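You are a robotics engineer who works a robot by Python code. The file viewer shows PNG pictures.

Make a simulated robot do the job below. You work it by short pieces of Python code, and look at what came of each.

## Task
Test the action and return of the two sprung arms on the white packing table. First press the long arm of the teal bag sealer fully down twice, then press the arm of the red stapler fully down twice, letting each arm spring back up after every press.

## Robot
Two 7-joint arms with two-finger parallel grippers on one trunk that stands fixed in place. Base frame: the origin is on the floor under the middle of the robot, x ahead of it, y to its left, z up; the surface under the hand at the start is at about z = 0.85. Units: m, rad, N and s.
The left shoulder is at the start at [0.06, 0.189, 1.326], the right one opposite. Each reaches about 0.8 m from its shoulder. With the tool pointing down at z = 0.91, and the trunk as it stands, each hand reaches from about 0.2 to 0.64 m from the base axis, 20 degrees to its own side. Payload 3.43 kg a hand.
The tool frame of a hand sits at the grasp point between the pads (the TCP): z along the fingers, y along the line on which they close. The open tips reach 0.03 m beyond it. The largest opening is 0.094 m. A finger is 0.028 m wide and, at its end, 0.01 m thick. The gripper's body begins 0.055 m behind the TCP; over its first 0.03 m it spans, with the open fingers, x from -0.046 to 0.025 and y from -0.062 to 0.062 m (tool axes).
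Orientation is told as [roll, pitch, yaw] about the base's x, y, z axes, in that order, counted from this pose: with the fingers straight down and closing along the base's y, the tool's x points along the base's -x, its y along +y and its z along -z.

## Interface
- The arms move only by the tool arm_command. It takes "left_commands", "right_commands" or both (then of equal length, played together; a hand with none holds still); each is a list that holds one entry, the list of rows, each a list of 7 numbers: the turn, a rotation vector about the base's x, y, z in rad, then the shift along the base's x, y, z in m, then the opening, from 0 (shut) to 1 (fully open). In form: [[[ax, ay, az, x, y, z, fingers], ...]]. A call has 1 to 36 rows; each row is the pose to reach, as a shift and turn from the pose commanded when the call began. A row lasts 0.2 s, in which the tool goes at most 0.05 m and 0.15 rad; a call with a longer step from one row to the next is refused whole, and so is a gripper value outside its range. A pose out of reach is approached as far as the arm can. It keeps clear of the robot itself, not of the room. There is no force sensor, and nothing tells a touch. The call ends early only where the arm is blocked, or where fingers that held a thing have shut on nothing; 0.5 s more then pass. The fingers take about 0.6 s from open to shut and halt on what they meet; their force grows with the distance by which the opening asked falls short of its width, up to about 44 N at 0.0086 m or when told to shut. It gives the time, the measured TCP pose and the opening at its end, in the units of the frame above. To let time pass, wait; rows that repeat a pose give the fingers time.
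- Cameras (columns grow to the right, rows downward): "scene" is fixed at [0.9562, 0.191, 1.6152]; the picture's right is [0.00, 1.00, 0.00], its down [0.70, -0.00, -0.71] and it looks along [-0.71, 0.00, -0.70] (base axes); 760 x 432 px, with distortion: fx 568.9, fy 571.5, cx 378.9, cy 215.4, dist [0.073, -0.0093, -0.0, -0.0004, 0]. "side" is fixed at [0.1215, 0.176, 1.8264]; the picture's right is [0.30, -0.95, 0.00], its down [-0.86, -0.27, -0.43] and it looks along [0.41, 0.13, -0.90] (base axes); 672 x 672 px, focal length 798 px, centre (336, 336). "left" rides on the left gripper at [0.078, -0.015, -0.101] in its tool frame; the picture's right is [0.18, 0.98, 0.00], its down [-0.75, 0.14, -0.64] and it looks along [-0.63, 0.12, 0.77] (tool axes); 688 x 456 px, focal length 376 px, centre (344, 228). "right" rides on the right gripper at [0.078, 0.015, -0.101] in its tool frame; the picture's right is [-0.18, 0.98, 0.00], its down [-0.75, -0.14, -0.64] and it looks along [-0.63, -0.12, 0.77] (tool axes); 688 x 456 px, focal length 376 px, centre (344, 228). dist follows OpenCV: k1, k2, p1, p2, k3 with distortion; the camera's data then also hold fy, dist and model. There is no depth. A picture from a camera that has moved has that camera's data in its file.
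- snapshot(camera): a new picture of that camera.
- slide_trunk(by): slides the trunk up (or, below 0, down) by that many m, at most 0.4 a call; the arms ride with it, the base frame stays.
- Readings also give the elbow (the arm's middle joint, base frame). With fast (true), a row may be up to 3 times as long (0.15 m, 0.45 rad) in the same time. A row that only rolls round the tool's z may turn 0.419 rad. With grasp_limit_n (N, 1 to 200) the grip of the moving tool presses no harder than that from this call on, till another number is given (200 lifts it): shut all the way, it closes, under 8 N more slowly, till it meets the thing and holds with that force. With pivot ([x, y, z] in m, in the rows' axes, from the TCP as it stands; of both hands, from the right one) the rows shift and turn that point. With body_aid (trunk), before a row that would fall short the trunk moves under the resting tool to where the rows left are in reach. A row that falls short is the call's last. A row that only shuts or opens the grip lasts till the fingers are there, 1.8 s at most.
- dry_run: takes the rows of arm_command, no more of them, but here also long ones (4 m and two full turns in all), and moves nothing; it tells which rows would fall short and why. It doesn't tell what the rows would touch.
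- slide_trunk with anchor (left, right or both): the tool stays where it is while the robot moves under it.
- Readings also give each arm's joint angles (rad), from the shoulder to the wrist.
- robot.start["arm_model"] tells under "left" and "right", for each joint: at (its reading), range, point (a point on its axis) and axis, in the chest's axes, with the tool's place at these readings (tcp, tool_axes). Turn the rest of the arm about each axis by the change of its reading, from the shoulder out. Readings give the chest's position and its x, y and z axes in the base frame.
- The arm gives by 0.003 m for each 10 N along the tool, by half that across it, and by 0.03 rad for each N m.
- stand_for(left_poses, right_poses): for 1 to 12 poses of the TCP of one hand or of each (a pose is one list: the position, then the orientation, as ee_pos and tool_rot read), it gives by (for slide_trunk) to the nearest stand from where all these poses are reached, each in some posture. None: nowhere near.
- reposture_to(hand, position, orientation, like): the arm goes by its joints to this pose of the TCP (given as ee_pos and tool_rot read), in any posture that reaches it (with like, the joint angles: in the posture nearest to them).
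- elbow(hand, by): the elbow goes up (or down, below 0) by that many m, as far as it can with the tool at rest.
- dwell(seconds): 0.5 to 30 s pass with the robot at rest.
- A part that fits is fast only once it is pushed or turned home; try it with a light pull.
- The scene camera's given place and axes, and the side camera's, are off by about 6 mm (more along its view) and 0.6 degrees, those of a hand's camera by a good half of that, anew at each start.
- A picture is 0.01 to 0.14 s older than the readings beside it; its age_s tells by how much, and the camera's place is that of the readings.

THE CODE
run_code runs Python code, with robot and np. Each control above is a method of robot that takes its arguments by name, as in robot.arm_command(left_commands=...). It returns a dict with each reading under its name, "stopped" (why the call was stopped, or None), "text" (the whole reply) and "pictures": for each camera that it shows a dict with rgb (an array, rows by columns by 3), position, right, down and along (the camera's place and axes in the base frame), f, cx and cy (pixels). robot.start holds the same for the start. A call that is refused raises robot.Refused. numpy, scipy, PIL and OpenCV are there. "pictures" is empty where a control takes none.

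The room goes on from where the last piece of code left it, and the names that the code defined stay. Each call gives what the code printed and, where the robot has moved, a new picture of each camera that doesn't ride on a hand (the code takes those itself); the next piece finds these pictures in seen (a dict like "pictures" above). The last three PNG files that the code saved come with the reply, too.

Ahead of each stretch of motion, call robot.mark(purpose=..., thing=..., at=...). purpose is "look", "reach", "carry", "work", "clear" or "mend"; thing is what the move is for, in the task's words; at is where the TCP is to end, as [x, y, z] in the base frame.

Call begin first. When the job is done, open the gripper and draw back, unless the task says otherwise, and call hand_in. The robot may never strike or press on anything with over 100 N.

Request:
begin()

```text
The code runs in /workdir/runs/start0.
t: 0.0
left_ee_pos: [0.336, 0.3751, 1.221]
left_tool_rot: [-0.004, 0.001, 0.001]
left_finger_gap: 0.0942
left_joint angles: [0.593, 0.182, 0.272, 1.981, 0.0, 0.709, -0.593]
left_elbow: [0.1701, 0.2637, 1.6109]
right_ee_pos: [0.3511, 0.0115, 1.2362]
right_tool_rot: [-0.002, 0.0, -0.001]
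right_finger_gap: 0.0942
right_joint angles: [-0.606, 0.126, 0.41, 1.791, 0.0, 0.813, 0.606]
right_elbow: [0.1669, -0.111, 1.6028]
trunk travel left (down, up): [-0.898, 0.092]
chest position: [0.0012, 0.0007, 1.3254]
chest axes: [[1.0, 0.0, -0.001], [0.0, 1.0, -0.001], [0.001, 0.001, 1.0]]
at 0 s; pictures: scene, side
```

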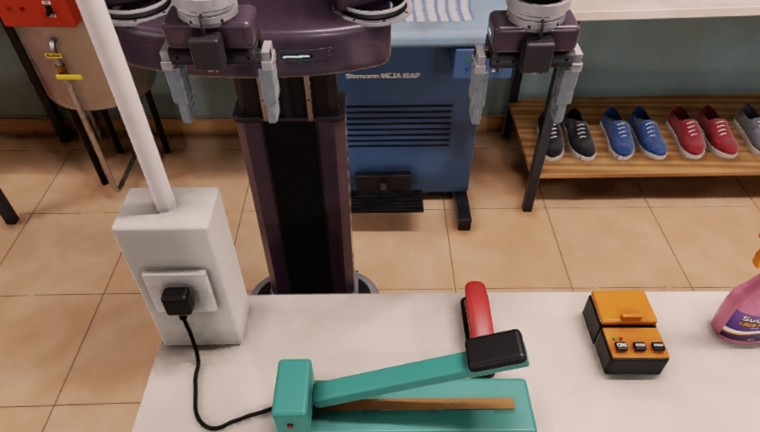

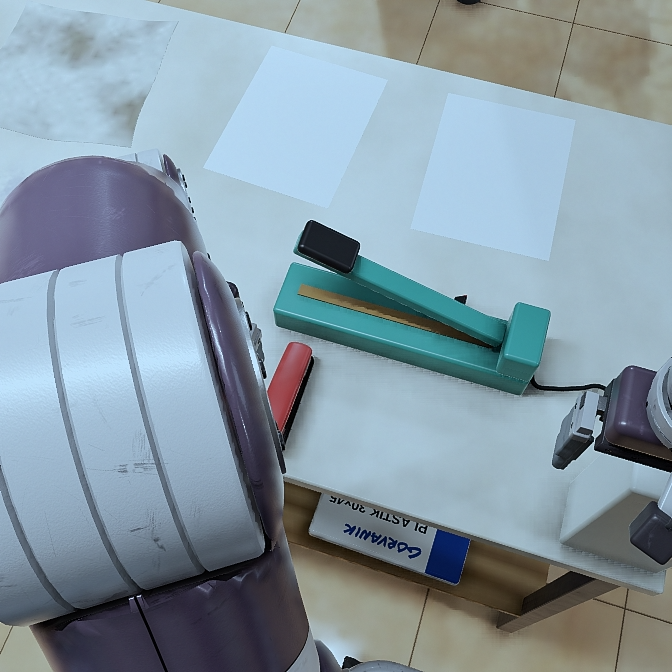

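```python
from PIL import Image
import cv2
print(robot.start.keys())
P={}
for c in ['scene','side','left','right']:
    r=robot.snapshot(camera=c)
    P[c]=r['pictures'][c]
    print(c,{k:v for k,v in P[c].items() if k!='rgb'})
    Image.fromarray(P[c]['rgb']).save(f'{c}0.png')
def crop(p,box,s,name):
    im=Image.fromarray(p['rgb']).crop(box)
    im=im.resize((im.width*s,im.height*s),Image.BICUBIC); im.save(name)
crop(P['scene'],(260,260,560,432),4,'c_scene.png')
print(robot.start['arm_model'])
```

```text
dict_keys(['stopped', 'text', 't', 'left_ee_pos', 'left_tool_rot', 'left_finger_gap', 'left_joint angles', 'left_elbow', 'right_ee_pos', 'right_tool_rot', 'right_finger_gap', 'right_joint angles', 'right_elbow', 'trunk travel left (down, up)', 'chest position', 'chest axes', 'pictures', 'arm_model'])
scene {'position': array([0.9562, 0.191 , 1.6152]), 'right': array([0.0027, 1.    , 0.    ]), 'down': array([ 0.6995, -0.0019, -0.7146]), 'along': array([-0.7146,  0.0019, -0.6995]), 'f': 568.9, 'cx': 378.9, 'cy': 215.4, 'fy': 571.5, 'dist': array([ 0.073 , -0.0093, -0.    , -0.0004,  0.    ]), 'model': 'radial', 'age_s': 0.043}
side {'position': array([0.1215, 0.176 , 1.8264]), 'right': array([ 0.2981, -0.9545,  0.    ]), 'down': array([-0.8631, -0.2695, -0.4272]), 'along': array([ 0.4077,  0.1273, -0.9042]), 'f': 797.7, 'cx': 336.0, 'cy': 336.0, 'age_s': 0.025}
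left {'position': array([0.2577, 0.3592, 1.3227]), 'right': array([-1.853e-01,  9.827e-01, -8.000e-04]), 'down': array([0.7534, 0.1425, 0.642 ]), 'along': array([ 0.631 ,  0.1184, -0.7667]), 'f': 376.4, 'cx': 344.0, 'cy': 228.0, 'age_s': 0.045}
right {'position': array([0.2716, 0.0271, 1.3374]), 'right': array([ 0.184 ,  0.9829, -0.0014]), 'down': array([ 0.7549, -0.1404,  0.6406]), 'along': array([ 0.6295, -0.119 , -0.7678]), 'f': 376.4, 'cx': 344.0, 'cy': 228.0, 'age_s': 0.038}
{'left': {'at': [0.59324, 0.18064, 0.2721, 1.98112, -0.00017, 0.70791, -0.59306], 'range': [[-2.25147, 2.25147], [-0.31416, 2.70526], [-0.45379, 1.65806], [0.03491, 2.56563], [-2.86234, 2.86234], [-2.00713, 0.95993], [-3.00197, 3.00197]], 'point': [[0.0588, 0.1876, -0.0994], [0.0587, 0.1875, 0.0006], [0.0822, 0.2033, 0.1569], [0.1655, 0.2594, 0.2846], [0.2341, 0.3056, 0.2415], [0.3334, 0.3726, 0.1019], [0.3334, 0.3727, 0.0319]], 'axis': [[-0.001, -0.001, 1.0], [-0.559, 0.8292, 0.0003], [-0.559, 0.8292, 0.0003], [-0.559, 0.8292, 0.0003], [-0.5399, -0.3642, 0.7589], [-0.5589, 0.8292, 0.0004], [-0.0009, -0.0011, 1.0]], 'slides': [False, False, False, False, False, False, False], 'tcp': [0.3335, 0.3728, -0.1031], 'tool_axes': [[-1.0, 0.0, -0.0009], [0.0, 1.0, 0.0011], [0.0009, 0.0011, -1.0]]}, 'right': {'at': [-0.60528, 0.12601, 0.41033, 1.79123, -0.00017, 0.81385, 0.60563], 'range': [[-2.25147, 2.25147], [-0.31416, 2.70526], [-0.45379, 1.65806], [0.03491, 2.56563], [-2.86234, 2.86234], [-2.00713, 0.95993], [-3.00197, 3.00197]], 'point': [[0.0588, -0.1901, -0.0997], [0.0587, -0.1902, 0.0003], [0.0749, -0.179, 0.1578], [0.166, -0.116, 0.2767], [0.2374, -0.0666, 0.2426], [0.3475, 0.0096, 0.1165], [0.3476, 0.0097, 0.0465]], 'axis': [[0.001, 0.001, -1.0], [-0.5691, 0.8223, 0.0003], [-0.5691, 0.8223, 0.0003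], [-0.5691, 0.8223, 0.0003], [0.5985, 0.4144, -0.6856], [-0.5692, 0.8222, 0.0001], [0.0011, 0.0009, -1.0]], 'slides': [False, False, False, False, False, False, False], 'tcp': [0.3477, 0.0098, -0.0885], 'tool_axes': [[-1.0, 0.0001, -0.0011], [0.0001, 1.0, 0.0009], [0.0011, 0.0009, -1.0]]}}
at 0 s; pictures: left0.png, right0.png, c_scene.png
```

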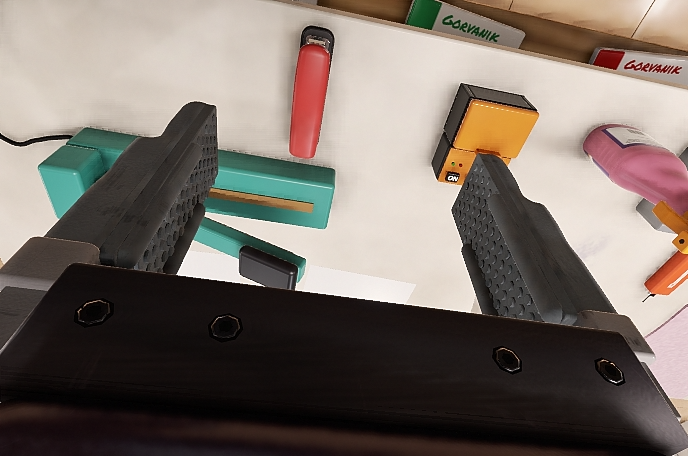

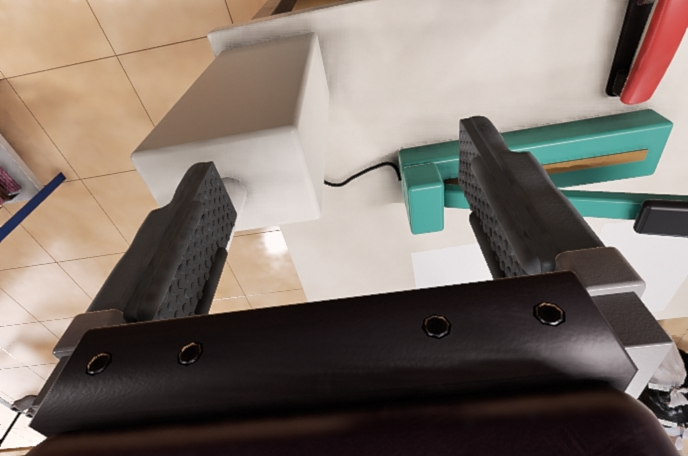

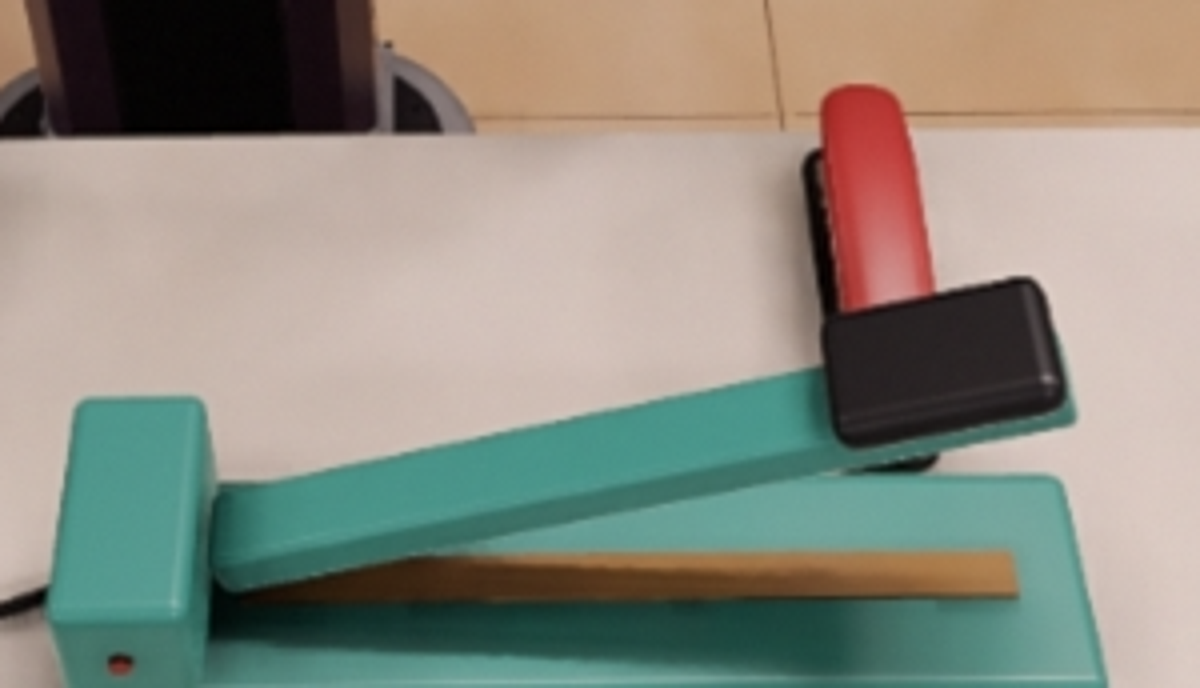

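```python
crop(P['left'],(260,10,380,170),6,'c_left.png')
crop(P['side'],(250,200,570,470),4,'c_side.png')
crop(P['right'],(380,0,688,260),4,'c_right.png')
```

```text
at 0 s; pictures: c_left.png, c_side.png, c_right.png
```

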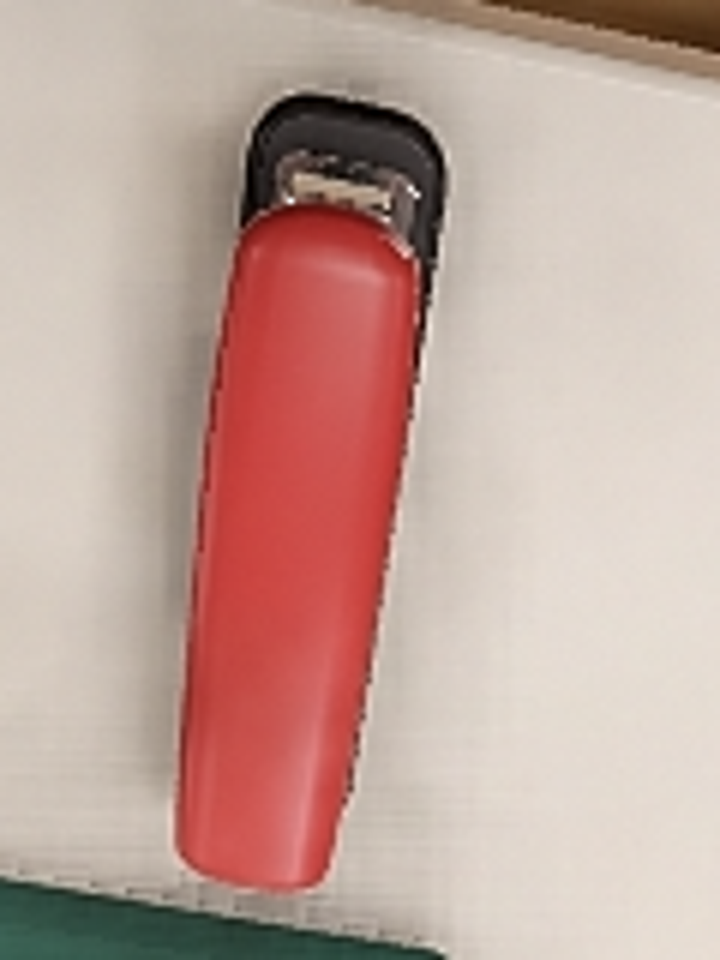

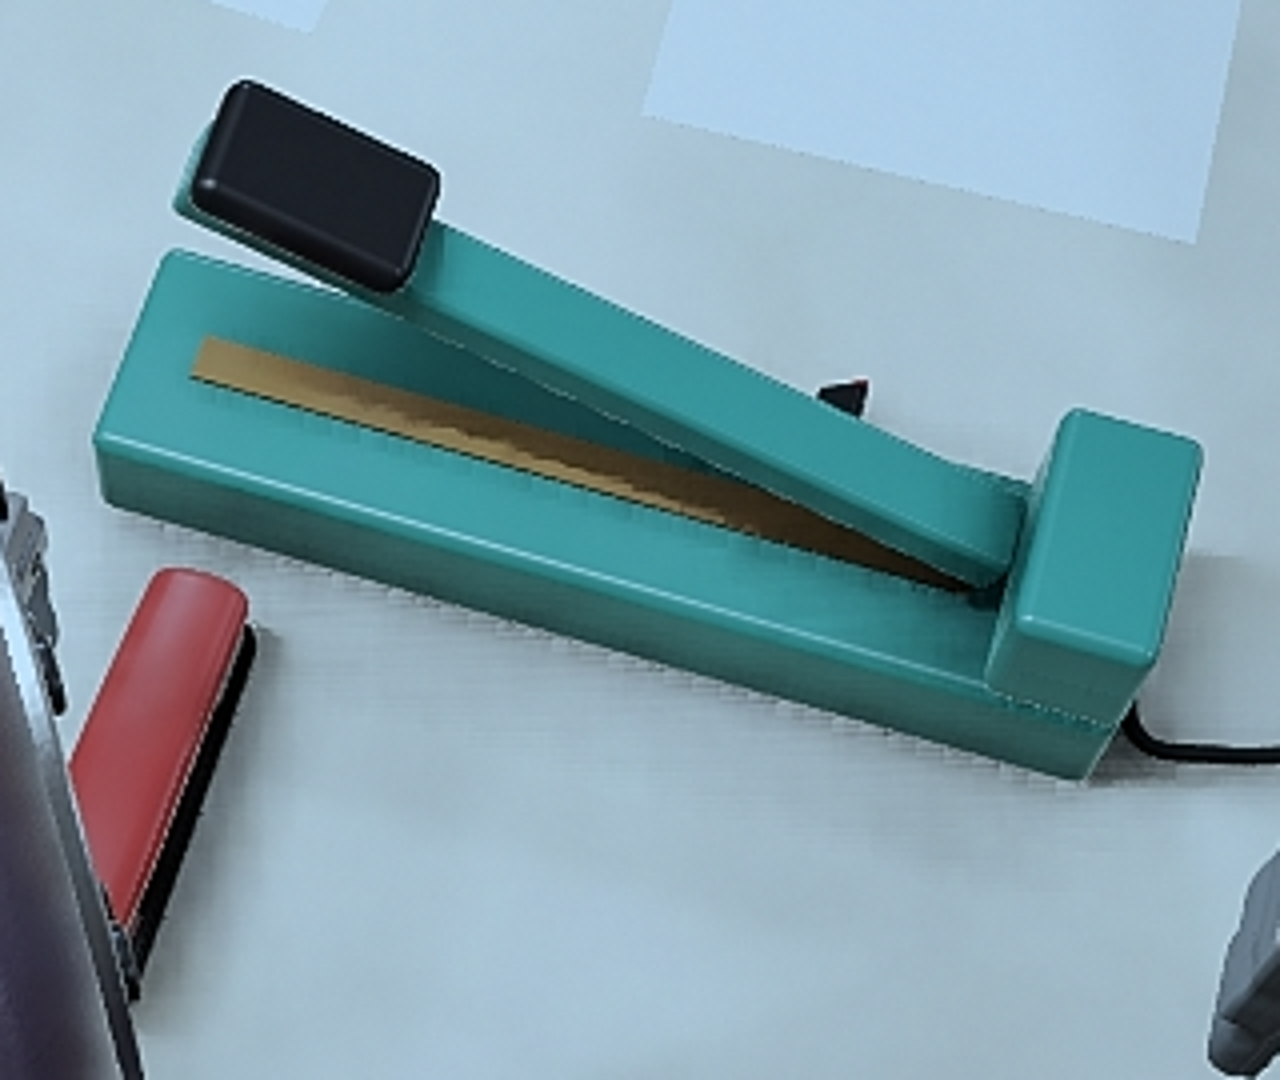

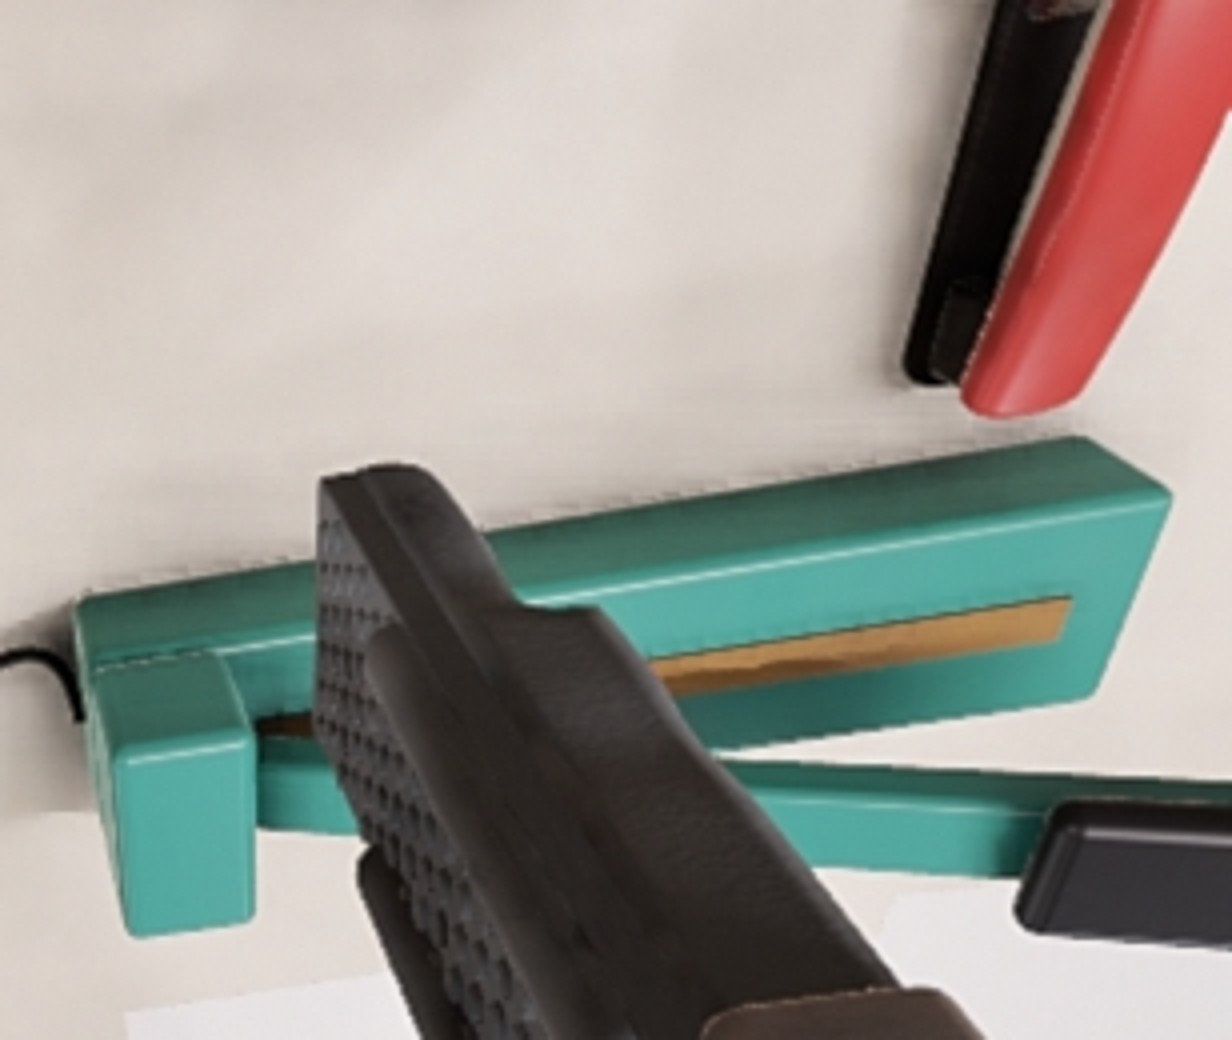

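```python
crop(P['left'],(20,110,350,300),4,'c_left2.png')
crop(P['scene'],(440,270,550,432),7,'c_scene2.png')
crop(P['side'],(265,210,375,340),8,'c_side2.png')
def ray(p,uv):
    u,v=uv
    if 'dist' in p:
        K=np.array([[p['f'],0,p['cx']],[0,p['fy'],p['cy']],[0,0,1]])
        x,y=cv2.undistortPoints(np.array([[[u,v]]],float),K,np.array(p['dist']))[0,0]
    else:
        x=(u-p['cx'])/p['f'];y=(v-p['cy'])/p['f']
    d=x*np.array(p['right'])+y*np.array(p['down'])+np.array(p['along'])
    return np.array(p['position']),d/np.linalg.norm(d)
def proj(p,X):
    X=np.array(X,float)-p['position']
    x=X@p['right']/(X@p['along']);y=X@p['down']/(X@p['along'])
    if 'dist' in p:
        k1,k2,p1,p2,k3=p['dist'];r2=x*x+y*y;k=1+k1*r2+k2*r2*r2
        x,y=x*k+2*p1*x*y+p2*(r2+2*x*x),y*k+p1*(r2+2*y*y)+2*p2*x*y
    return np.array([p['cx']+p['f']*x,p['cy']+p.get('fy',p['f'])*y])
def tri(obs):
    A=np.zeros((3,3));b=np.zeros(3)
    for p,uv in obs:
        o,d=ray(p,uv);M=np.eye(3)-np.outer(d,d);A+=M;b+=M@o
    X=np.linalg.solve(A,b)
    return X.round(4),[(proj(p,X)-uv).round(1) for p,uv in obs]
def onz(p,uv,z):
    o,d=ray(p,uv);return (o+d*(z-o[2])/d[2]).round(4)
```

```text
at 0 s; pictures: c_left2.png, c_scene2.png, c_side2.png
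```

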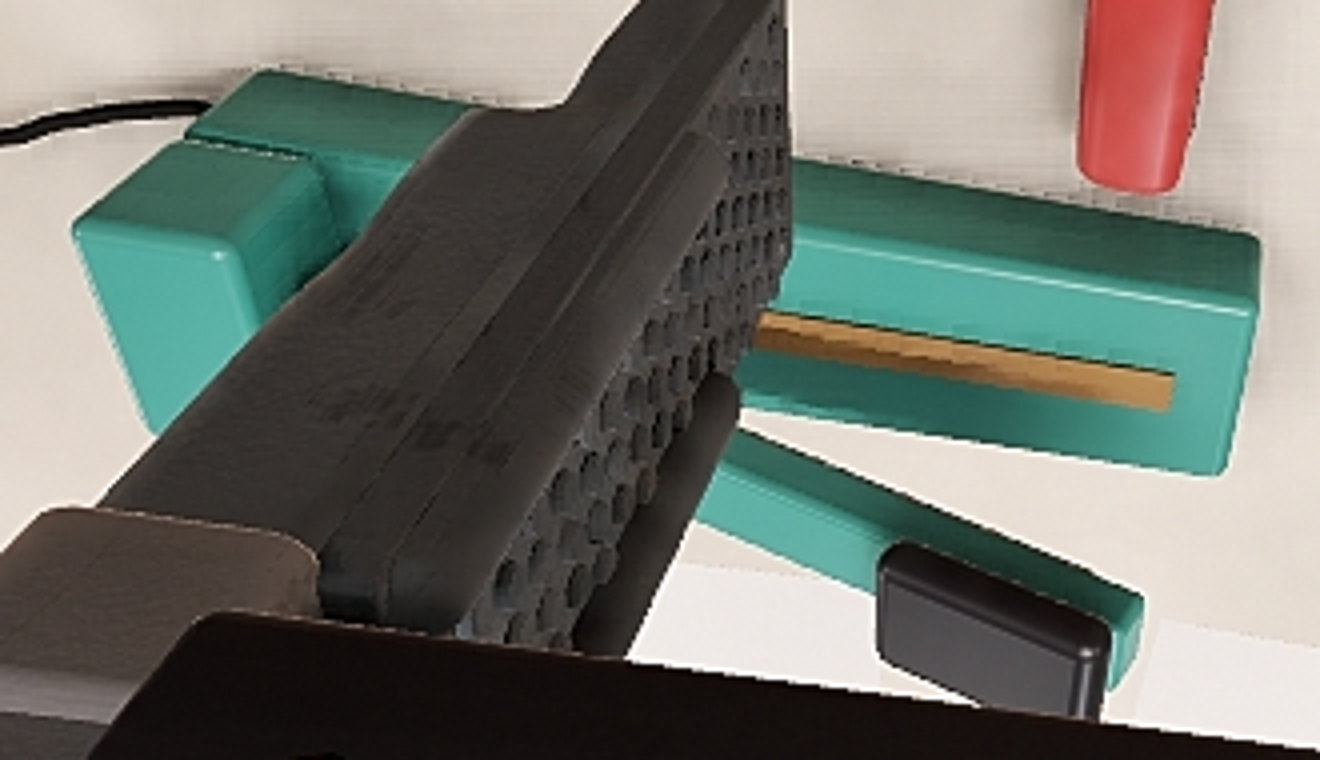

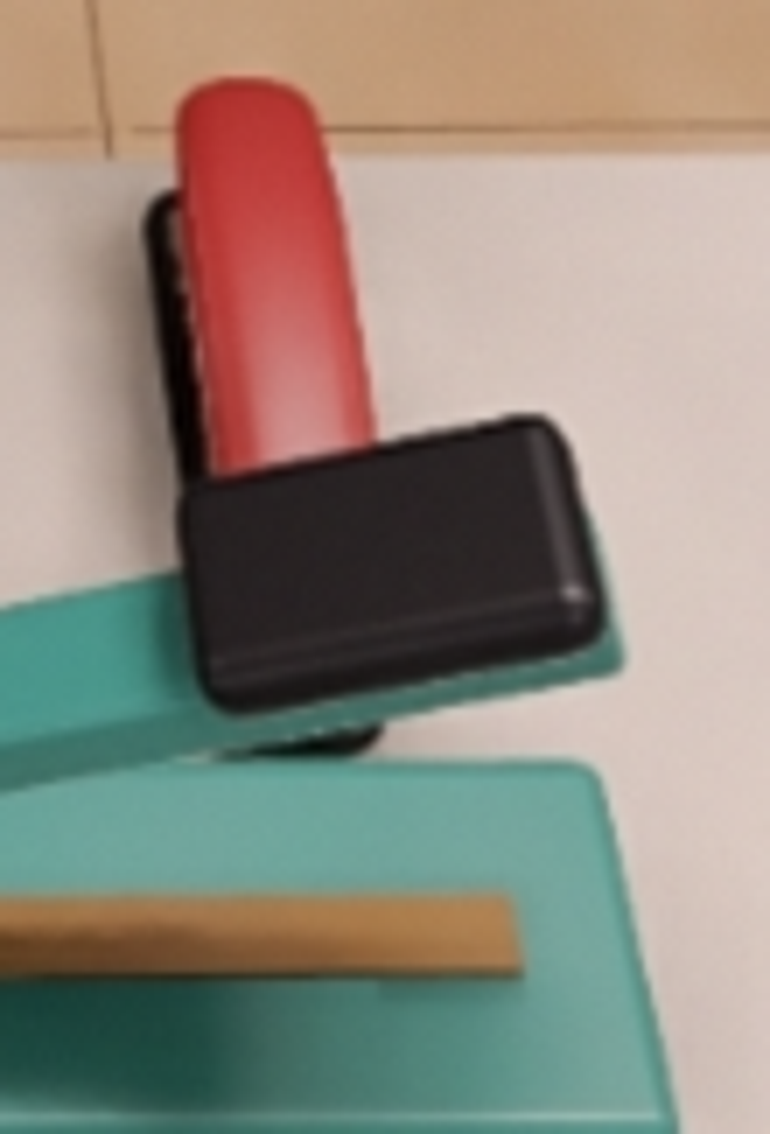

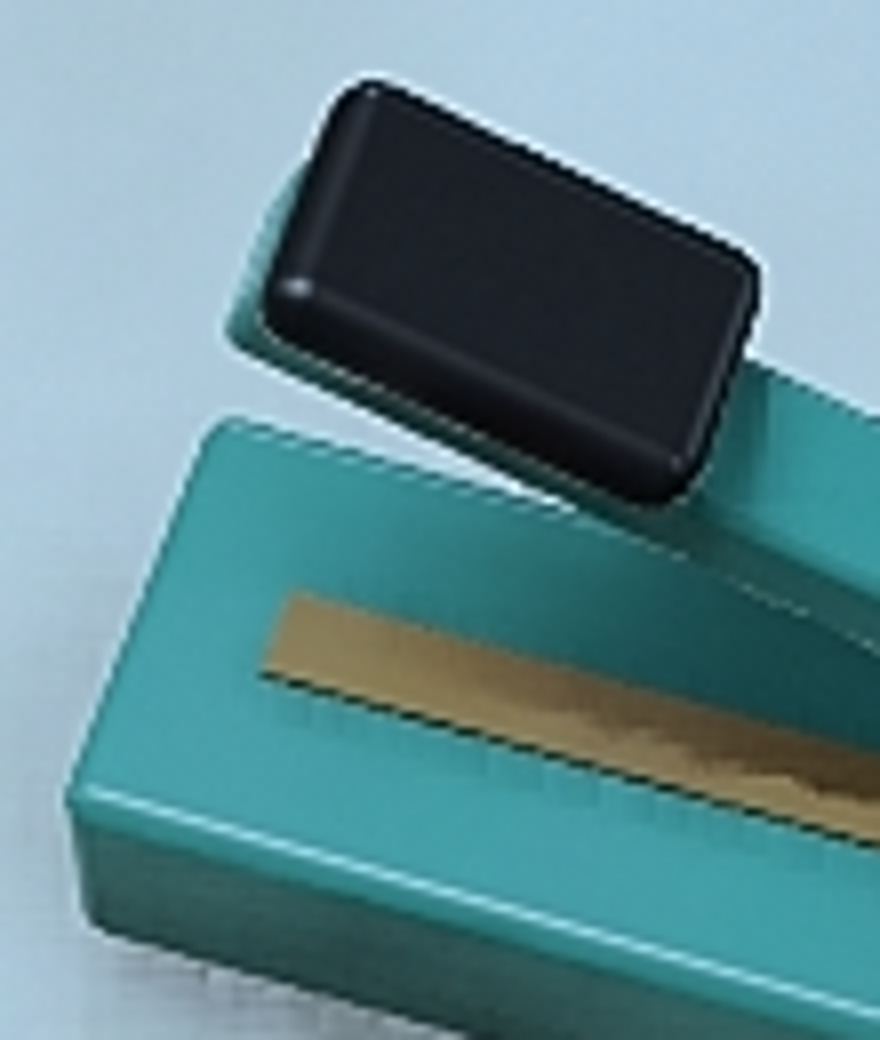

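```python
from scipy.optimize import least_squares
from scipy.spatial.transform import Rotation as Rot
sc7=lambda a,b:(440+a/7,270+b/7); sc4=lambda a,b:(260+a/4,260+b/4)
sd8=lambda a,b:(265+a/8,210+b/8); sd4=lambda a,b:(250+a/4,200+b/4)
l4=lambda a,b:(20+a/4,110+b/4); l6=lambda a,b:(260+a/6,10+b/6); r4=lambda a,b:(380+a/4,b/4)
O={
'stripNL':dict(scene=sc7(513,895),side=sd8(260,672),left=l4(1175,375),right=r4(1073,598)),
'stripFL':dict(scene=sc7(523,972),side=sd8(294,590),left=l4(1170,411),right=r4(1061,638)),
'baseTopNL':dict(scene=sc7(595,767),side=sd8(75,795),left=l4(1253,310),right=r4(1168,492)),
'baseTopFL':dict(scene=sc7(668,1117),side=sd8(220,420),left=l4(1223,473),right=r4(1093,695)),
'baseBotNL':dict(side=sd8(90,925),left=l4(1260,235),right=r4(1085,435)),
'baseBotNR':dict(side=sd4(1083,780),left=l4(260,70),right=r4(78,598)),
'blkNL':dict(side=sd4(1022,622),left=l4(222,255),right=r4(247,738),scene=sc4(198,400)),
'blkNR':dict(side=sd4(1152,657),left=l4(77,232),right=r4(120,760),scene=sc4(80,402)),
'blkFR':dict(side=sd4(1200,445),right=r4(130,935),scene=sc4(52,615)),
'blkFL':dict(side=sd4(1072,411),right=r4(253,918),scene=sc4(180,612)),
'padNL':dict(side=sd8(295,287),left=l4(1088,653),scene=sc7(538,425)),
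'padFL':dict(side=sd8(372,90),scene=sc7(570,593)),
'padNR':dict(side=sd8(678,463),scene=sc7(192,495),left=l4(888,580),right=r4(1075,830)),
'padFR':dict(side=sd8(752,270),scene=sc7(218,665)),
'armTipBotN':dict(side=sd8(228,342),left=l4(1142,595)),
'stapNose':dict(scene=sc7(243,80),left=l6(328,225)),
'stapRear':dict(side=sd4(205,578),left=l6(250,885),right=r4(1030,412)),
}
for k,o in O.items(): print(k,*tri([(P[c],uv) for c,uv in o.items()]))
cams=['scene','side','left','right']
keys=[k for k in O if not k.startswith('stap')]
def adj(p,d):
    q=dict(p);R=Rot.from_rotvec(d[3:]).as_matrix()
    q['position']=p['position']+d[:3]
    for a in('right','down','along'):q[a]=R@p[a]
    return q
def res(x):
    r=[]
    Q={c:adj(P[c],x[6*i:6*i+6]) for i,c in enumerate(cams)}
    for i,c in enumerate(cams):
        s=1 if i<2 else .6
        r+=list(x[6*i:6*i+3]/(.005*s))+list(x[6*i+3:6*i+6]/(.007*s))
    for j,k in enumerate(keys):
        X=x[24+3*j:27+3*j]
        for c,uv in O[k].items(): r+=list((proj(Q[c],X)-uv)/(.4 if 'strip' in k else .9))
    return np.array(r)
x0=np.r_[np.zeros(24),np.concatenate([tri([(P[c],uv) for c,uv in O[k].items()])[0] for k in keys])]
s=least_squares(res,x0);print(s.x[:24].reshape(4,6).round(4))
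Q={c:adj(P[c],s.x[6*i:6*i+6]) for i,c in enumerate(cams)}
D={c:s.x[6*i:6*i+6] for i,c in enumerate(cams)}
for k,o in O.items(): print(k,*tri([(Q[c],uv) for c,uv in o.items()]))
```

```text
stripNL [0.5763 0.3733 0.8977] [array([0.3, 1.8]), array([-1.5,  4.8]), array([-1.7,  2.3]), array([1.7, 1.2])]
stripFL [0.5918 0.3731 0.8982] [array([0.9, 1.6]), array([-1.9,  5. ]), array([-2. ,  2.1]), array([1. , 1.8])]
baseTopNL [0.547  0.3956 0.8928] [array([0.4, 1.9]), array([-1.5,  5.6]), array([-2.,  2.]), array([2.6, 2.1])]
baseTopFL [0.6194 0.3952 0.8956] [array([1.1, 2.7]), array([-1.7,  5.7]), array([-2.8,  2.1]), array([2.8, 1.5])]
baseBotNL [0.5514 0.3998 0.8377] [array([-2.3,  3.8]), array([-0.5,  2.8]), array([-1.7,  1.5])]
baseBotNR [0.5466 0.0565 0.8457] [array([-0.9,  5.4]), array([1.3, 3.7]), array([-0.3,  1.8])]
blkNL [0.5471 0.0977 0.9482] [array([-1.5,  4.6]), array([2.3, 3.1]), array([0.1, 1.9]), array([-1.8, -0.1])]
blkNR [0.5474 0.0585 0.9482] [array([-1.8,  4.6]), array([2.5, 3.7]), array([0. , 1.4]), array([-2. , -0.2])]
blkFR [0.6226 0.0589 0.9487] [array([-2.1,  3.7]), array([1.9, 2.6]), array([-2.8,  1.2])]
blkFL [0.6222 0.0991 0.9494] [array([-2.1,  3.5]), array([1. , 2.9]), array([-1.8,  1. ])]
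padNL [0.5676 0.3575 1.0419] [array([-1. ,  3.9]), array([-2. ,  3.3]), array([1.6, 1.3])]
padFL [0.6029 0.3545 1.0498] [array([1.2, 0.6]), array([ 1.3, -0.1])]
padNR [0.5677 0.3001 1.0201] [array([-1.2,  4.3]), array([0.5, 1.5]), array([-1.2,  0.6]), array([1.4, 3.4])]
padFR [0.6034 0.2985 1.0283] [array([-0.2, -0. ]), array([-0.2,  0. ])]
armTipBotN [0.5876 0.3743 0.9929] [array([1. , 1.1]), array([1.1, 1. ])]
stapNose [0.3712 0.3481 0.8932] [array([0.3, 0. ]), array([-0.4, -0.2])]
stapRear [0.5174 0.3499 0.8792] [array([-2. ,  3.9]), array([-0.3,  2.8]), array([-1.5,  1.7])]
[[ 0.0001  0.0004  0.0055 -0.0028  0.0033 -0.0047]
 [-0.0018 -0.0004 -0.0024  0.0016  0.0076  0.0024]
 [ 0.0026 -0.001  -0.0039 -0.0005 -0.0016  0.0001]
 [-0.002   0.0009  0.0028  0.0031  0.0014  0.0019]]
stripNL [0.5706 0.3739 0.9006] [array([-0.3,  0. ]), array([ 0.1, -0.2]), array([0.1, 0.1]), array([ 0.2, -0.4])]
stripFL [0.5861 0.3738 0.9009] [array([ 0.3, -0.2]), array([-0.3,  0. ]), array([-0.2, -0. ]), array([-0.6,  0.2])]
baseTopNL [0.5414 0.3961 0.896 ] [array([-0.4,  0.3]), array([0.1, 0.5]), array([ 0.2, -0.4]), array([0.9, 0.7])]
baseTopFL [0.6137 0.3959 0.898 ] [array([0.4, 0.6]), array([-0. ,  0.6]), array([-0.8,  0.2]), array([ 1. , -0.2])]
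baseBotNL [0.5402 0.3969 0.8509] [array([-0.1, -0.2]), array([-0.2,  0.1]), array([-0.1, -0.3])]
baseBotNR [0.5402 0.0601 0.8504] [array([0. , 0.5]), array([0.1, 0.2]), array([0. , 0.2])]
blkNL [0.5416 0.0999 0.9509] [array([ 0.1, -0.2]), array([ 0.5, -0.1]), array([-0.3,  0.1]), array([-0. , -0.3])]
blkNR [0.5419 0.0609 0.9508] [array([-0.1, -0.2]), array([0. , 0.4]), array([-0.4, -0.4]), array([ 0.1, -0.1])]
blkFR [0.6157 0.0604 0.95  ] [array([0.2, 0.1]), array([ 0.6, -0.1]), array([-0.5,  0.1])]
blkFL [0.6154 0.1006 0.9505] [array([-0.1, -0. ]), array([-0.3,  0. ]), array([ 0.1, -0.1])]
padNL [0.5609 0.3582 1.0425] [array([0.2, 0.3]), array([0.2, 0.2]), array([0., 0.])]
padFL [0.5947 0.3574 1.0445] [array([0.5, 0.3]), array([ 0.5, -0.1])]
padNR [0.5615 0.3012 1.0226] [array([ 0.1, -0.4]), array([ 0.1, -0. ]), array([-0.2, -1.3]), array([0.4, 0.8])]
padFR [0.595  0.3008 1.023 ] [array([-0.4, -0.1]), array([-0.5,  0. ])]
armTipBotN [0.5651 0.3711 1.0142] [array([0.3, 0.3]), array([0.3, 0.3])]
stapNose [0.3712 0.348  0.9024] [array([-0.2, -0. ]), array([0.3, 0.1])]
stapRear [0.5079 0.3486 0.89  ] [array([-0.2, -0.4]), array([-0.2, -0.2]), array([-0. , -0.2])]
at 0 s; pictures: none, as the robot has not moved
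```

```python
def onx(p,uv,x):
    o,d=ray(p,uv);return (o+d*(x-o[0])/d[0]).round(4)
def ony(p,uv,y):
    o,d=ray(p,uv);return (o+d*(y-o[1])/d[1]).round(4)
for hw in(0.014,0.016):
    xn,xf=.5782-hw,.5782+hw
    print('hw',hw)
    print('bot near side',[onx(Q['side'],sd4(*a),xn) for a in[(175,208),(600,410),(985,590)]])
    print('bot near left',[onx(Q['left'],l4(*a),xn) for a in[(1142,595),(740,428)]])
    print('bot far scene',[onx(Q['scene'],sc4(*a),xf) for a in[(1075,422),(228,592)]])
    print('top far side',[onx(Q['side'],sd4(*a),xf) for a in[(437,220),(1025,500)]])
    print('top near scene',[onx(Q['scene'],sc4(*a),xn) for a in[(820,367),(222,495)]])
print('stapler base nose',[onz(Q['left'],l6(*a),.858) for a in[(250,140),(350,100),(447,170)]])
print('scene base',[onz(Q['scene'],sc7(*a),.855) for a in[(145,220),(175,188),(350,755),(380,730)]])
print('right base',[onz(Q['right'],r4(*a),.852) for a in[(997,0),(902,360),(930,385)]])
print('side base',[onz(Q['side'],sd4(*a),.852) for a in[(257,640),(137,995)]])
crop(P['right'],(590,0,688,120),9,'c_right2.png')
crop(P['side'],(255,330,335,465),8,'c_side3.png')
```

```text
hw 0.014
bot near side [array([0.5642, 0.3706, 1.0182]), array([0.5642, 0.2379, 0.9661]), array([0.5642, 0.1104, 0.918 ])]
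bot near left [array([0.5642, 0.3707, 1.0147]), array([0.5642, 0.2468, 0.9678])]
bot far scene [array([0.5922, 0.3704, 1.0173]), array([0.5922, 0.1111, 0.9177])]
top far side [array([0.5922, 0.2986, 1.0025]), array([0.5922, 0.1061, 0.9296])]
top near scene [array([0.5642, 0.2998, 1.0027]), array([0.5642, 0.1079, 0.929 ])]
hw 0.016
bot near side [array([0.5622, 0.3698, 1.0218]), array([0.5622, 0.2376, 0.97  ]), array([0.5622, 0.1107, 0.9221])]
bot near left [array([0.5622, 0.3706, 1.0167]), array([0.5622, 0.2475, 0.9701])]
bot far scene [array([0.5942, 0.3695, 1.0206]), array([0.5942, 0.1116, 0.9215])]
top far side [array([0.5942, 0.2991, 0.999 ]), array([0.5942, 0.1058, 0.9258])]
top near scene [array([0.5622, 0.3003, 0.9995]), array([0.5622, 0.1075, 0.9255])]
stapler base nose [array([0.3711, 0.3304, 0.858 ]), array([0.361 , 0.3477, 0.858 ]), array([0.3693, 0.3672, 0.858 ])]
scene base [array([0.375 , 0.3299, 0.855 ]), array([0.3656, 0.3381, 0.855 ]), array([0.5147, 0.3574, 0.855 ]), array([0.5089, 0.3646, 0.855 ])]
right base [array([0.4001, 0.3303, 0.852 ]), array([0.5024, 0.3297, 0.852 ]), array([0.5127, 0.3408, 0.852 ])]
side base [array([0.5068, 0.3316, 0.852 ]), array([0.3799, 0.3298, 0.852 ])]
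at 0 s; pictures: c_right2.png, c_side3.png
```

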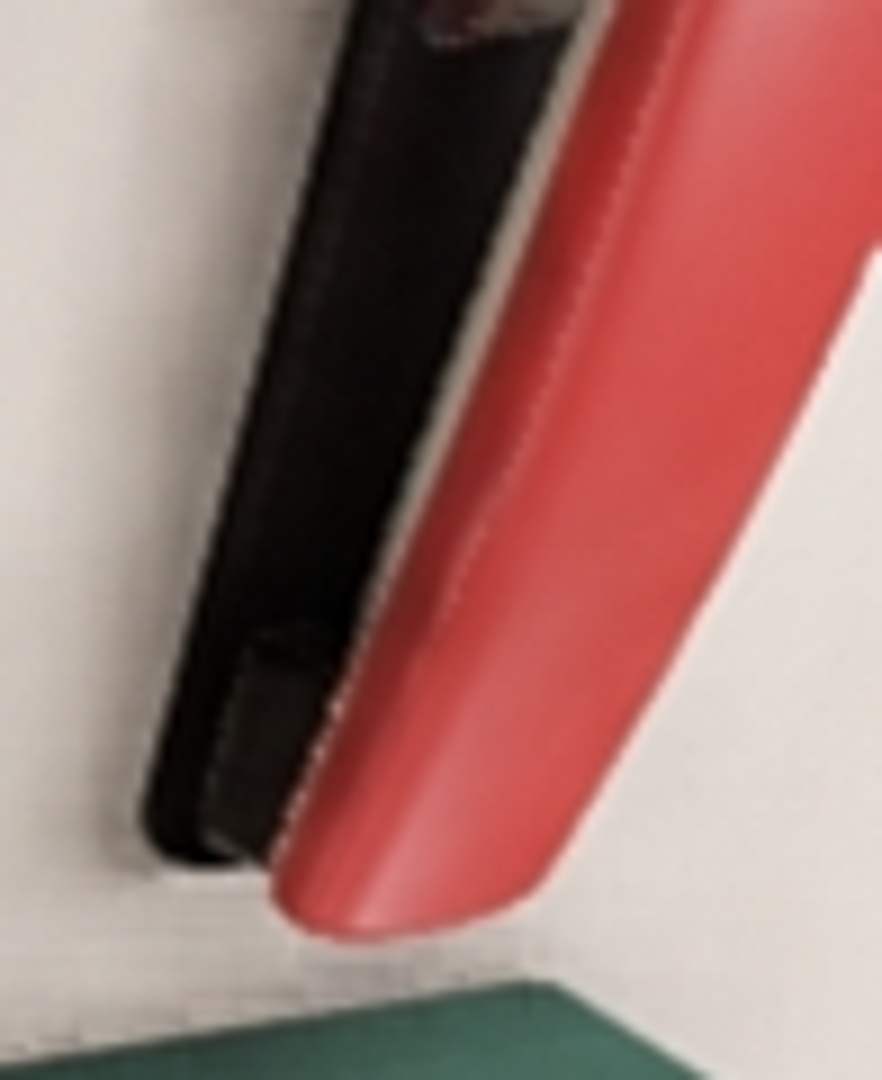

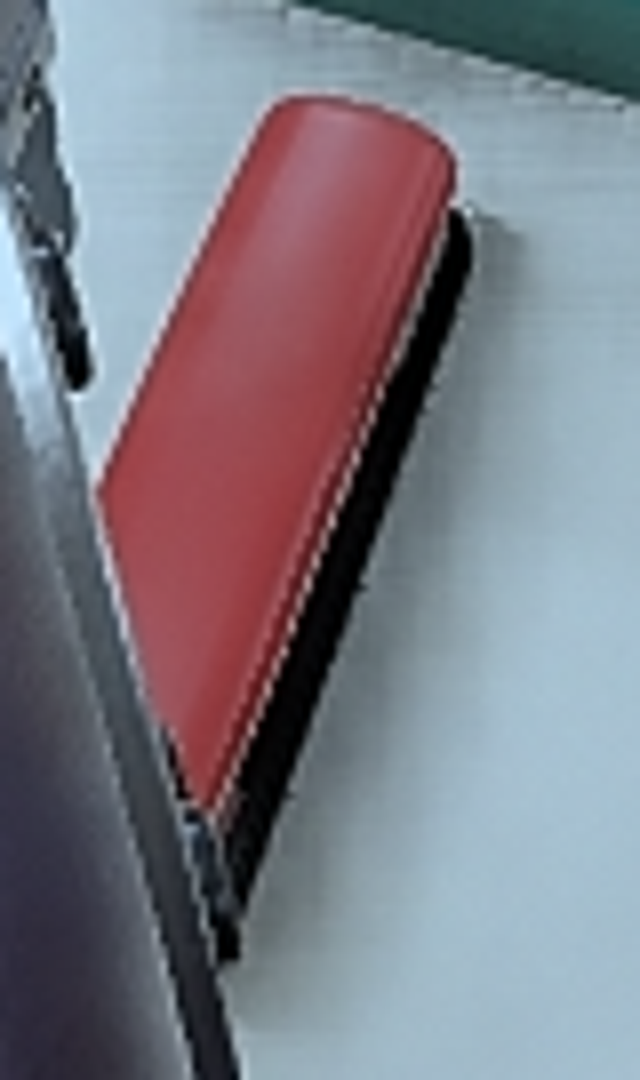

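```python
C=np.array([.3355,.3743,1.2217])
H=np.array([.080,.9127]);XS=.578
def arc(deg,a=.281,n=.024):
    t=np.radians(deg)
    y=H[0]+a*np.cos(t)-n*np.sin(t);z=H[1]+a*np.sin(t)+n*np.cos(t)
    return np.array([XS,y-.008,z+.03])
for d in(25,21,15,10,5,0,-1):print(d,arc(d).round(4))
def rows_of(pts,g=0):
    g=np.broadcast_to(g,len(pts))
    return [[[0,0,0,*map(float,np.array(p)-C),float(k)] for p,k in zip(pts,g)]]
def ease(n): 
    t=np.arange(1,n+1)/n;return (1-np.cos(np.pi*t))/2
hov=arc(25)
mid=np.array([hov[0]-.03,hov[1],C[2]-.02])
app=[(1-t)**2*C+2*t*(1-t)*mid+t*t*hov for t in ease(12)]
print(np.linalg.norm(np.diff([C]+app,axis=0),axis=1).round(3))
print(robot.dry_run(left_commands=rows_of(app+[arc(d) for d in(21,15,10,5,0,-3)]))['text'])
print(robot.dry_run(left_commands=rows_of([hov,[.45,.34,1.08],[.39,.3485,.97],[.39,.3485,.90]]))['text'])
```

```text
25 [0.578  0.3165 1.0832]
21 [0.578  0.3257 1.0658]
15 [0.578  0.3372 1.0386]
10 [0.578  0.3446 1.0151]
5 [0.578  0.3498 0.9911]
0 [0.578  0.353  0.9667]
-1 [0.578  0.3534 0.9618]
[0.007 0.021 0.032 0.039 0.041 0.039 0.035 0.03  0.025 0.019 0.012 0.004]
every row is in reach
every row is in reach
at 0 s; pictures: scene, side
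```

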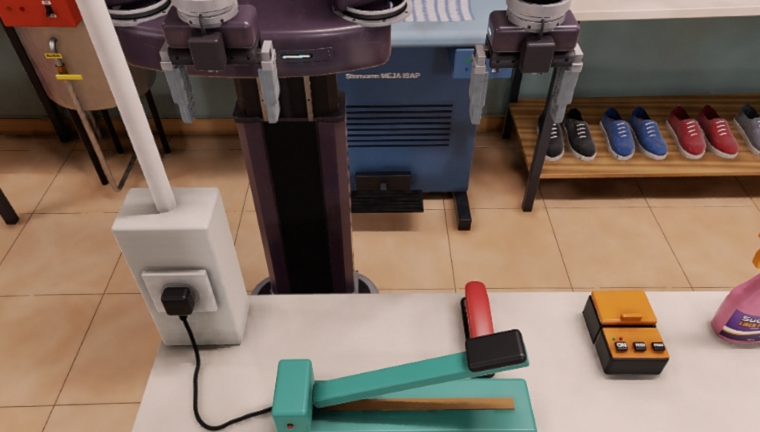

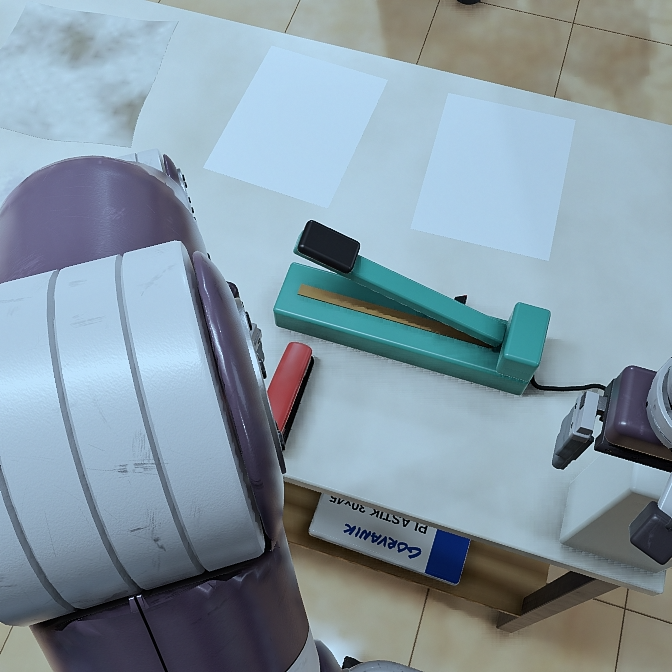

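```python
def go(pts,g=0):
    global C
    r=robot.arm_command(left_commands=rows_of(pts,g))
    C=np.array(pts[-1],float)
    print('t',r['t'],'stopped',r['stopped'],'cmd',C.round(4),'pos',r['left_ee_pos'],'diff',(np.array(r['left_ee_pos'])-C).round(4),'rot',r['left_tool_rot'],'gap',r['left_finger_gap'],'chest',r['chest position'])
    if r['stopped']:print(r['text'])
    return r
robot.mark(purpose='reach',thing='long arm of the teal bag sealer',at=hov.tolist())
r=go(app,np.clip(1-np.arange(1,13)/8,0,1))
print(r['text'])
L1=robot.snapshot(camera='left')['pictures']['left'];S1=robot.snapshot(camera='scene')['pictures']['scene'];R1=robot.snapshot(camera='right')['pictures']['right']
Image.fromarray(L1['rgb']).save('L1.png')
crop(S1,(420,220,580,432),5,'S1.png')
print(proj(Q['scene'],C-[0,0,.03]),L1['position'])
```

```text
t 3.5 stopped None cmd [0.578  0.3165 1.0832] pos [0.5775, 0.3167, 1.0833] diff [-0.0005  0.0002  0.0001] rot [-0.004, 0.001, 0.002] gap 0.0002 chest [0.0021, 0.001, 1.3258]
t: 3.5
left_ee_pos: [0.5775, 0.3167, 1.0833]
left_tool_rot: [-0.004, 0.001, 0.002]
left_finger_gap: 0.0002
left_joint angles: [0.241, 1.058, 0.124, 1.066, 0.002, 0.895, -0.241]
left_elbow: [0.3501, 0.2602, 1.4342]
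right_ee_pos: [0.3513, 0.0117, 1.2364]
right_tool_rot: [-0.002, 0.002, -0.001]
right_finger_gap: 0.0942
right_joint angles: [-0.607, 0.124, 0.41, 1.792, -0.002, 0.815, 0.609]
right_elbow: [0.1672, -0.1137, 1.6078]
left joints allow a turn about the tool's z of: [2.618, -3.142]
trunk travel left (down, up): [-0.898, 0.092]
chest position: [0.0021, 0.001, 1.3258]
chest axes: [[1.0, 0.0, -0.0019], [0.0, 1.0, -0.0009], [0.0019, 0.0009, 1.0]]
[485.13233651 337.93001538] [0.5001 0.3007 1.1854]
at 4 s; pictures: scene, side, L1.png, S1.png
```

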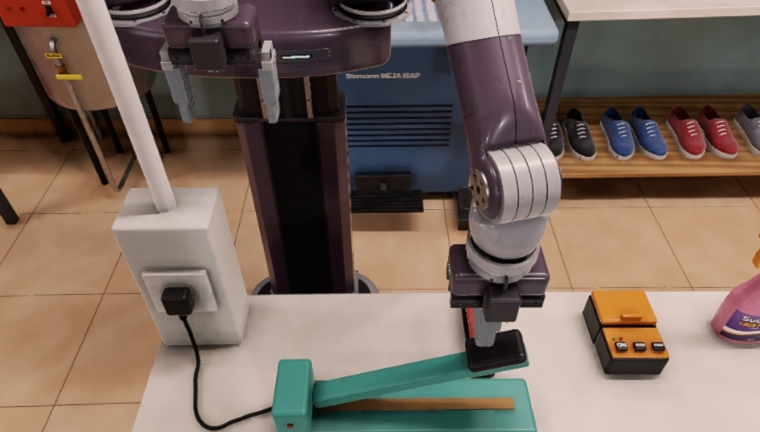

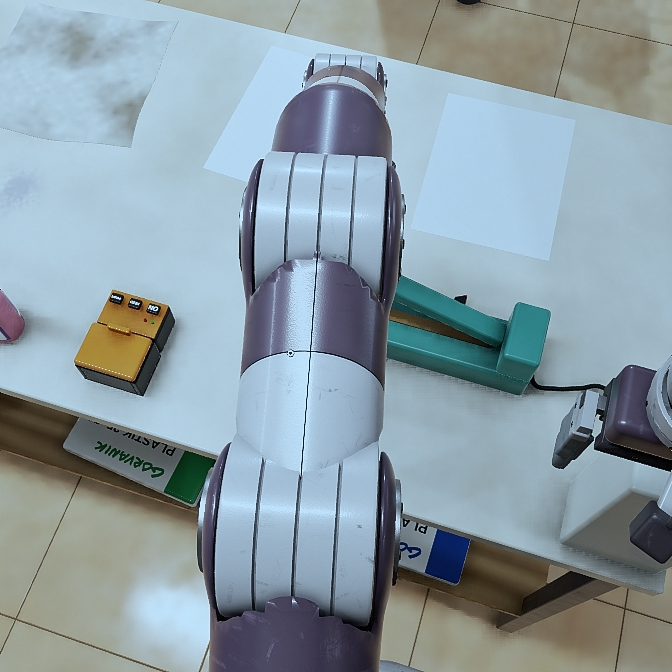

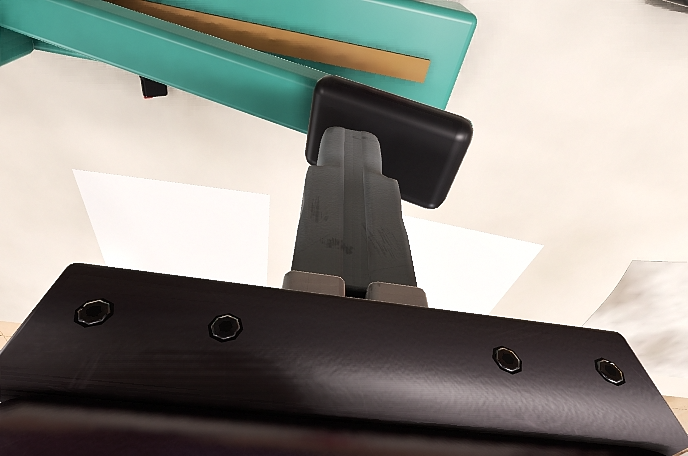

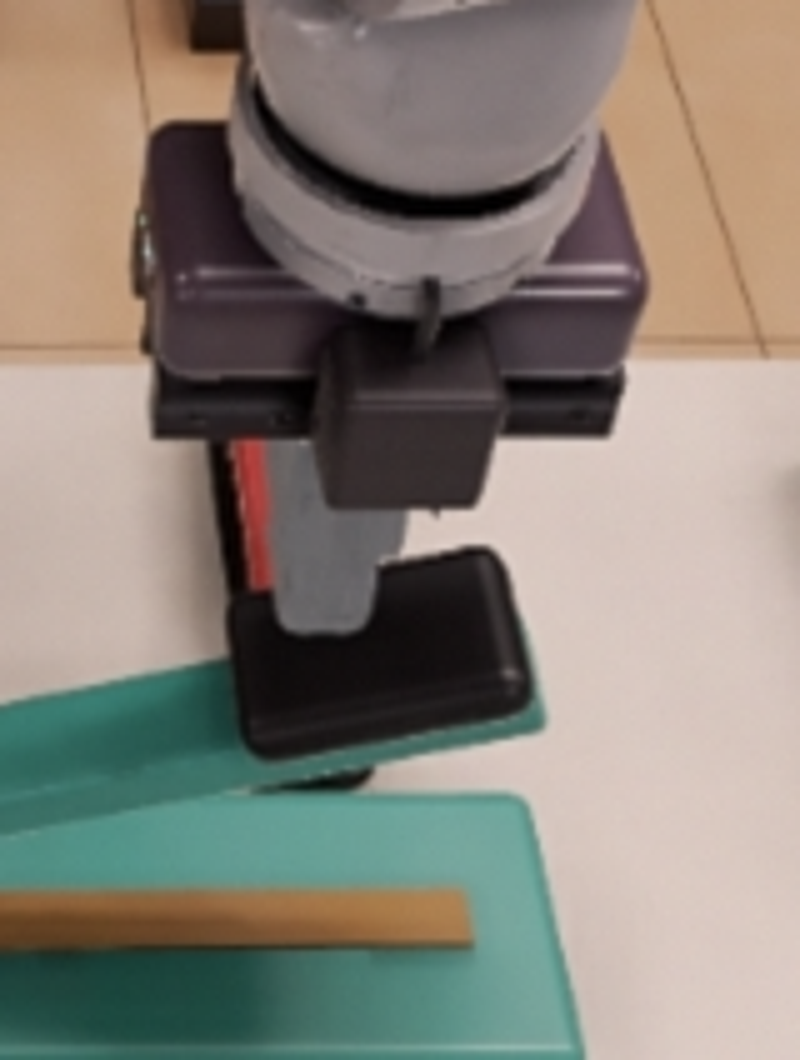

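```python
L1q=adj(L1,D['left'])
X={k:tri([(Q[c],uv) for c,uv in o.items()])[0] for k,o in O.items()}
for k in X: print(k,proj(L1q,X[k]).round(1))
for dx in(-.014,-.01,.01,.014): print(dx,proj(L1q,C+[dx,0,-.03]).round(1),proj(Q['scene'],C+[dx,0,-.03]).round(1))
crop(L1,(280,0,500,230),4,'L1c.png')
```

```text
stripNL [429.7  61.1]
stripFL [422.6  83. ]
baseTopNL [474.1  20.9]
baseTopFL [437.6 121.6]
baseBotNL [460.2   6.5]
baseBotNR [ -21.2 -102.5]
blkNL [-86.3 -84.5]
blkNR [-180.4 -104.2]
blkFR [-92.7  60.7]
blkFL [-18.3  73.7]
padNL [461.4 135.5]
padFL [432.1 205.2]
padNR [322.2  92. ]
padFR [310.8 161. ]
armTipBotN [469.7 121. ]
stapNose [ 543.6 -518.3]
stapRear [421.1 -57. ]
-0.014 [358.4 136.7] [483.4 327.8]
-0.01 [356.2 146.3] [483.9 330.6]
0.01 [346.  189.8] [486.4 345.4]
0.014 [344.2 197.6] [486.9 348.4]
at 4 s; pictures: L1c.png
```

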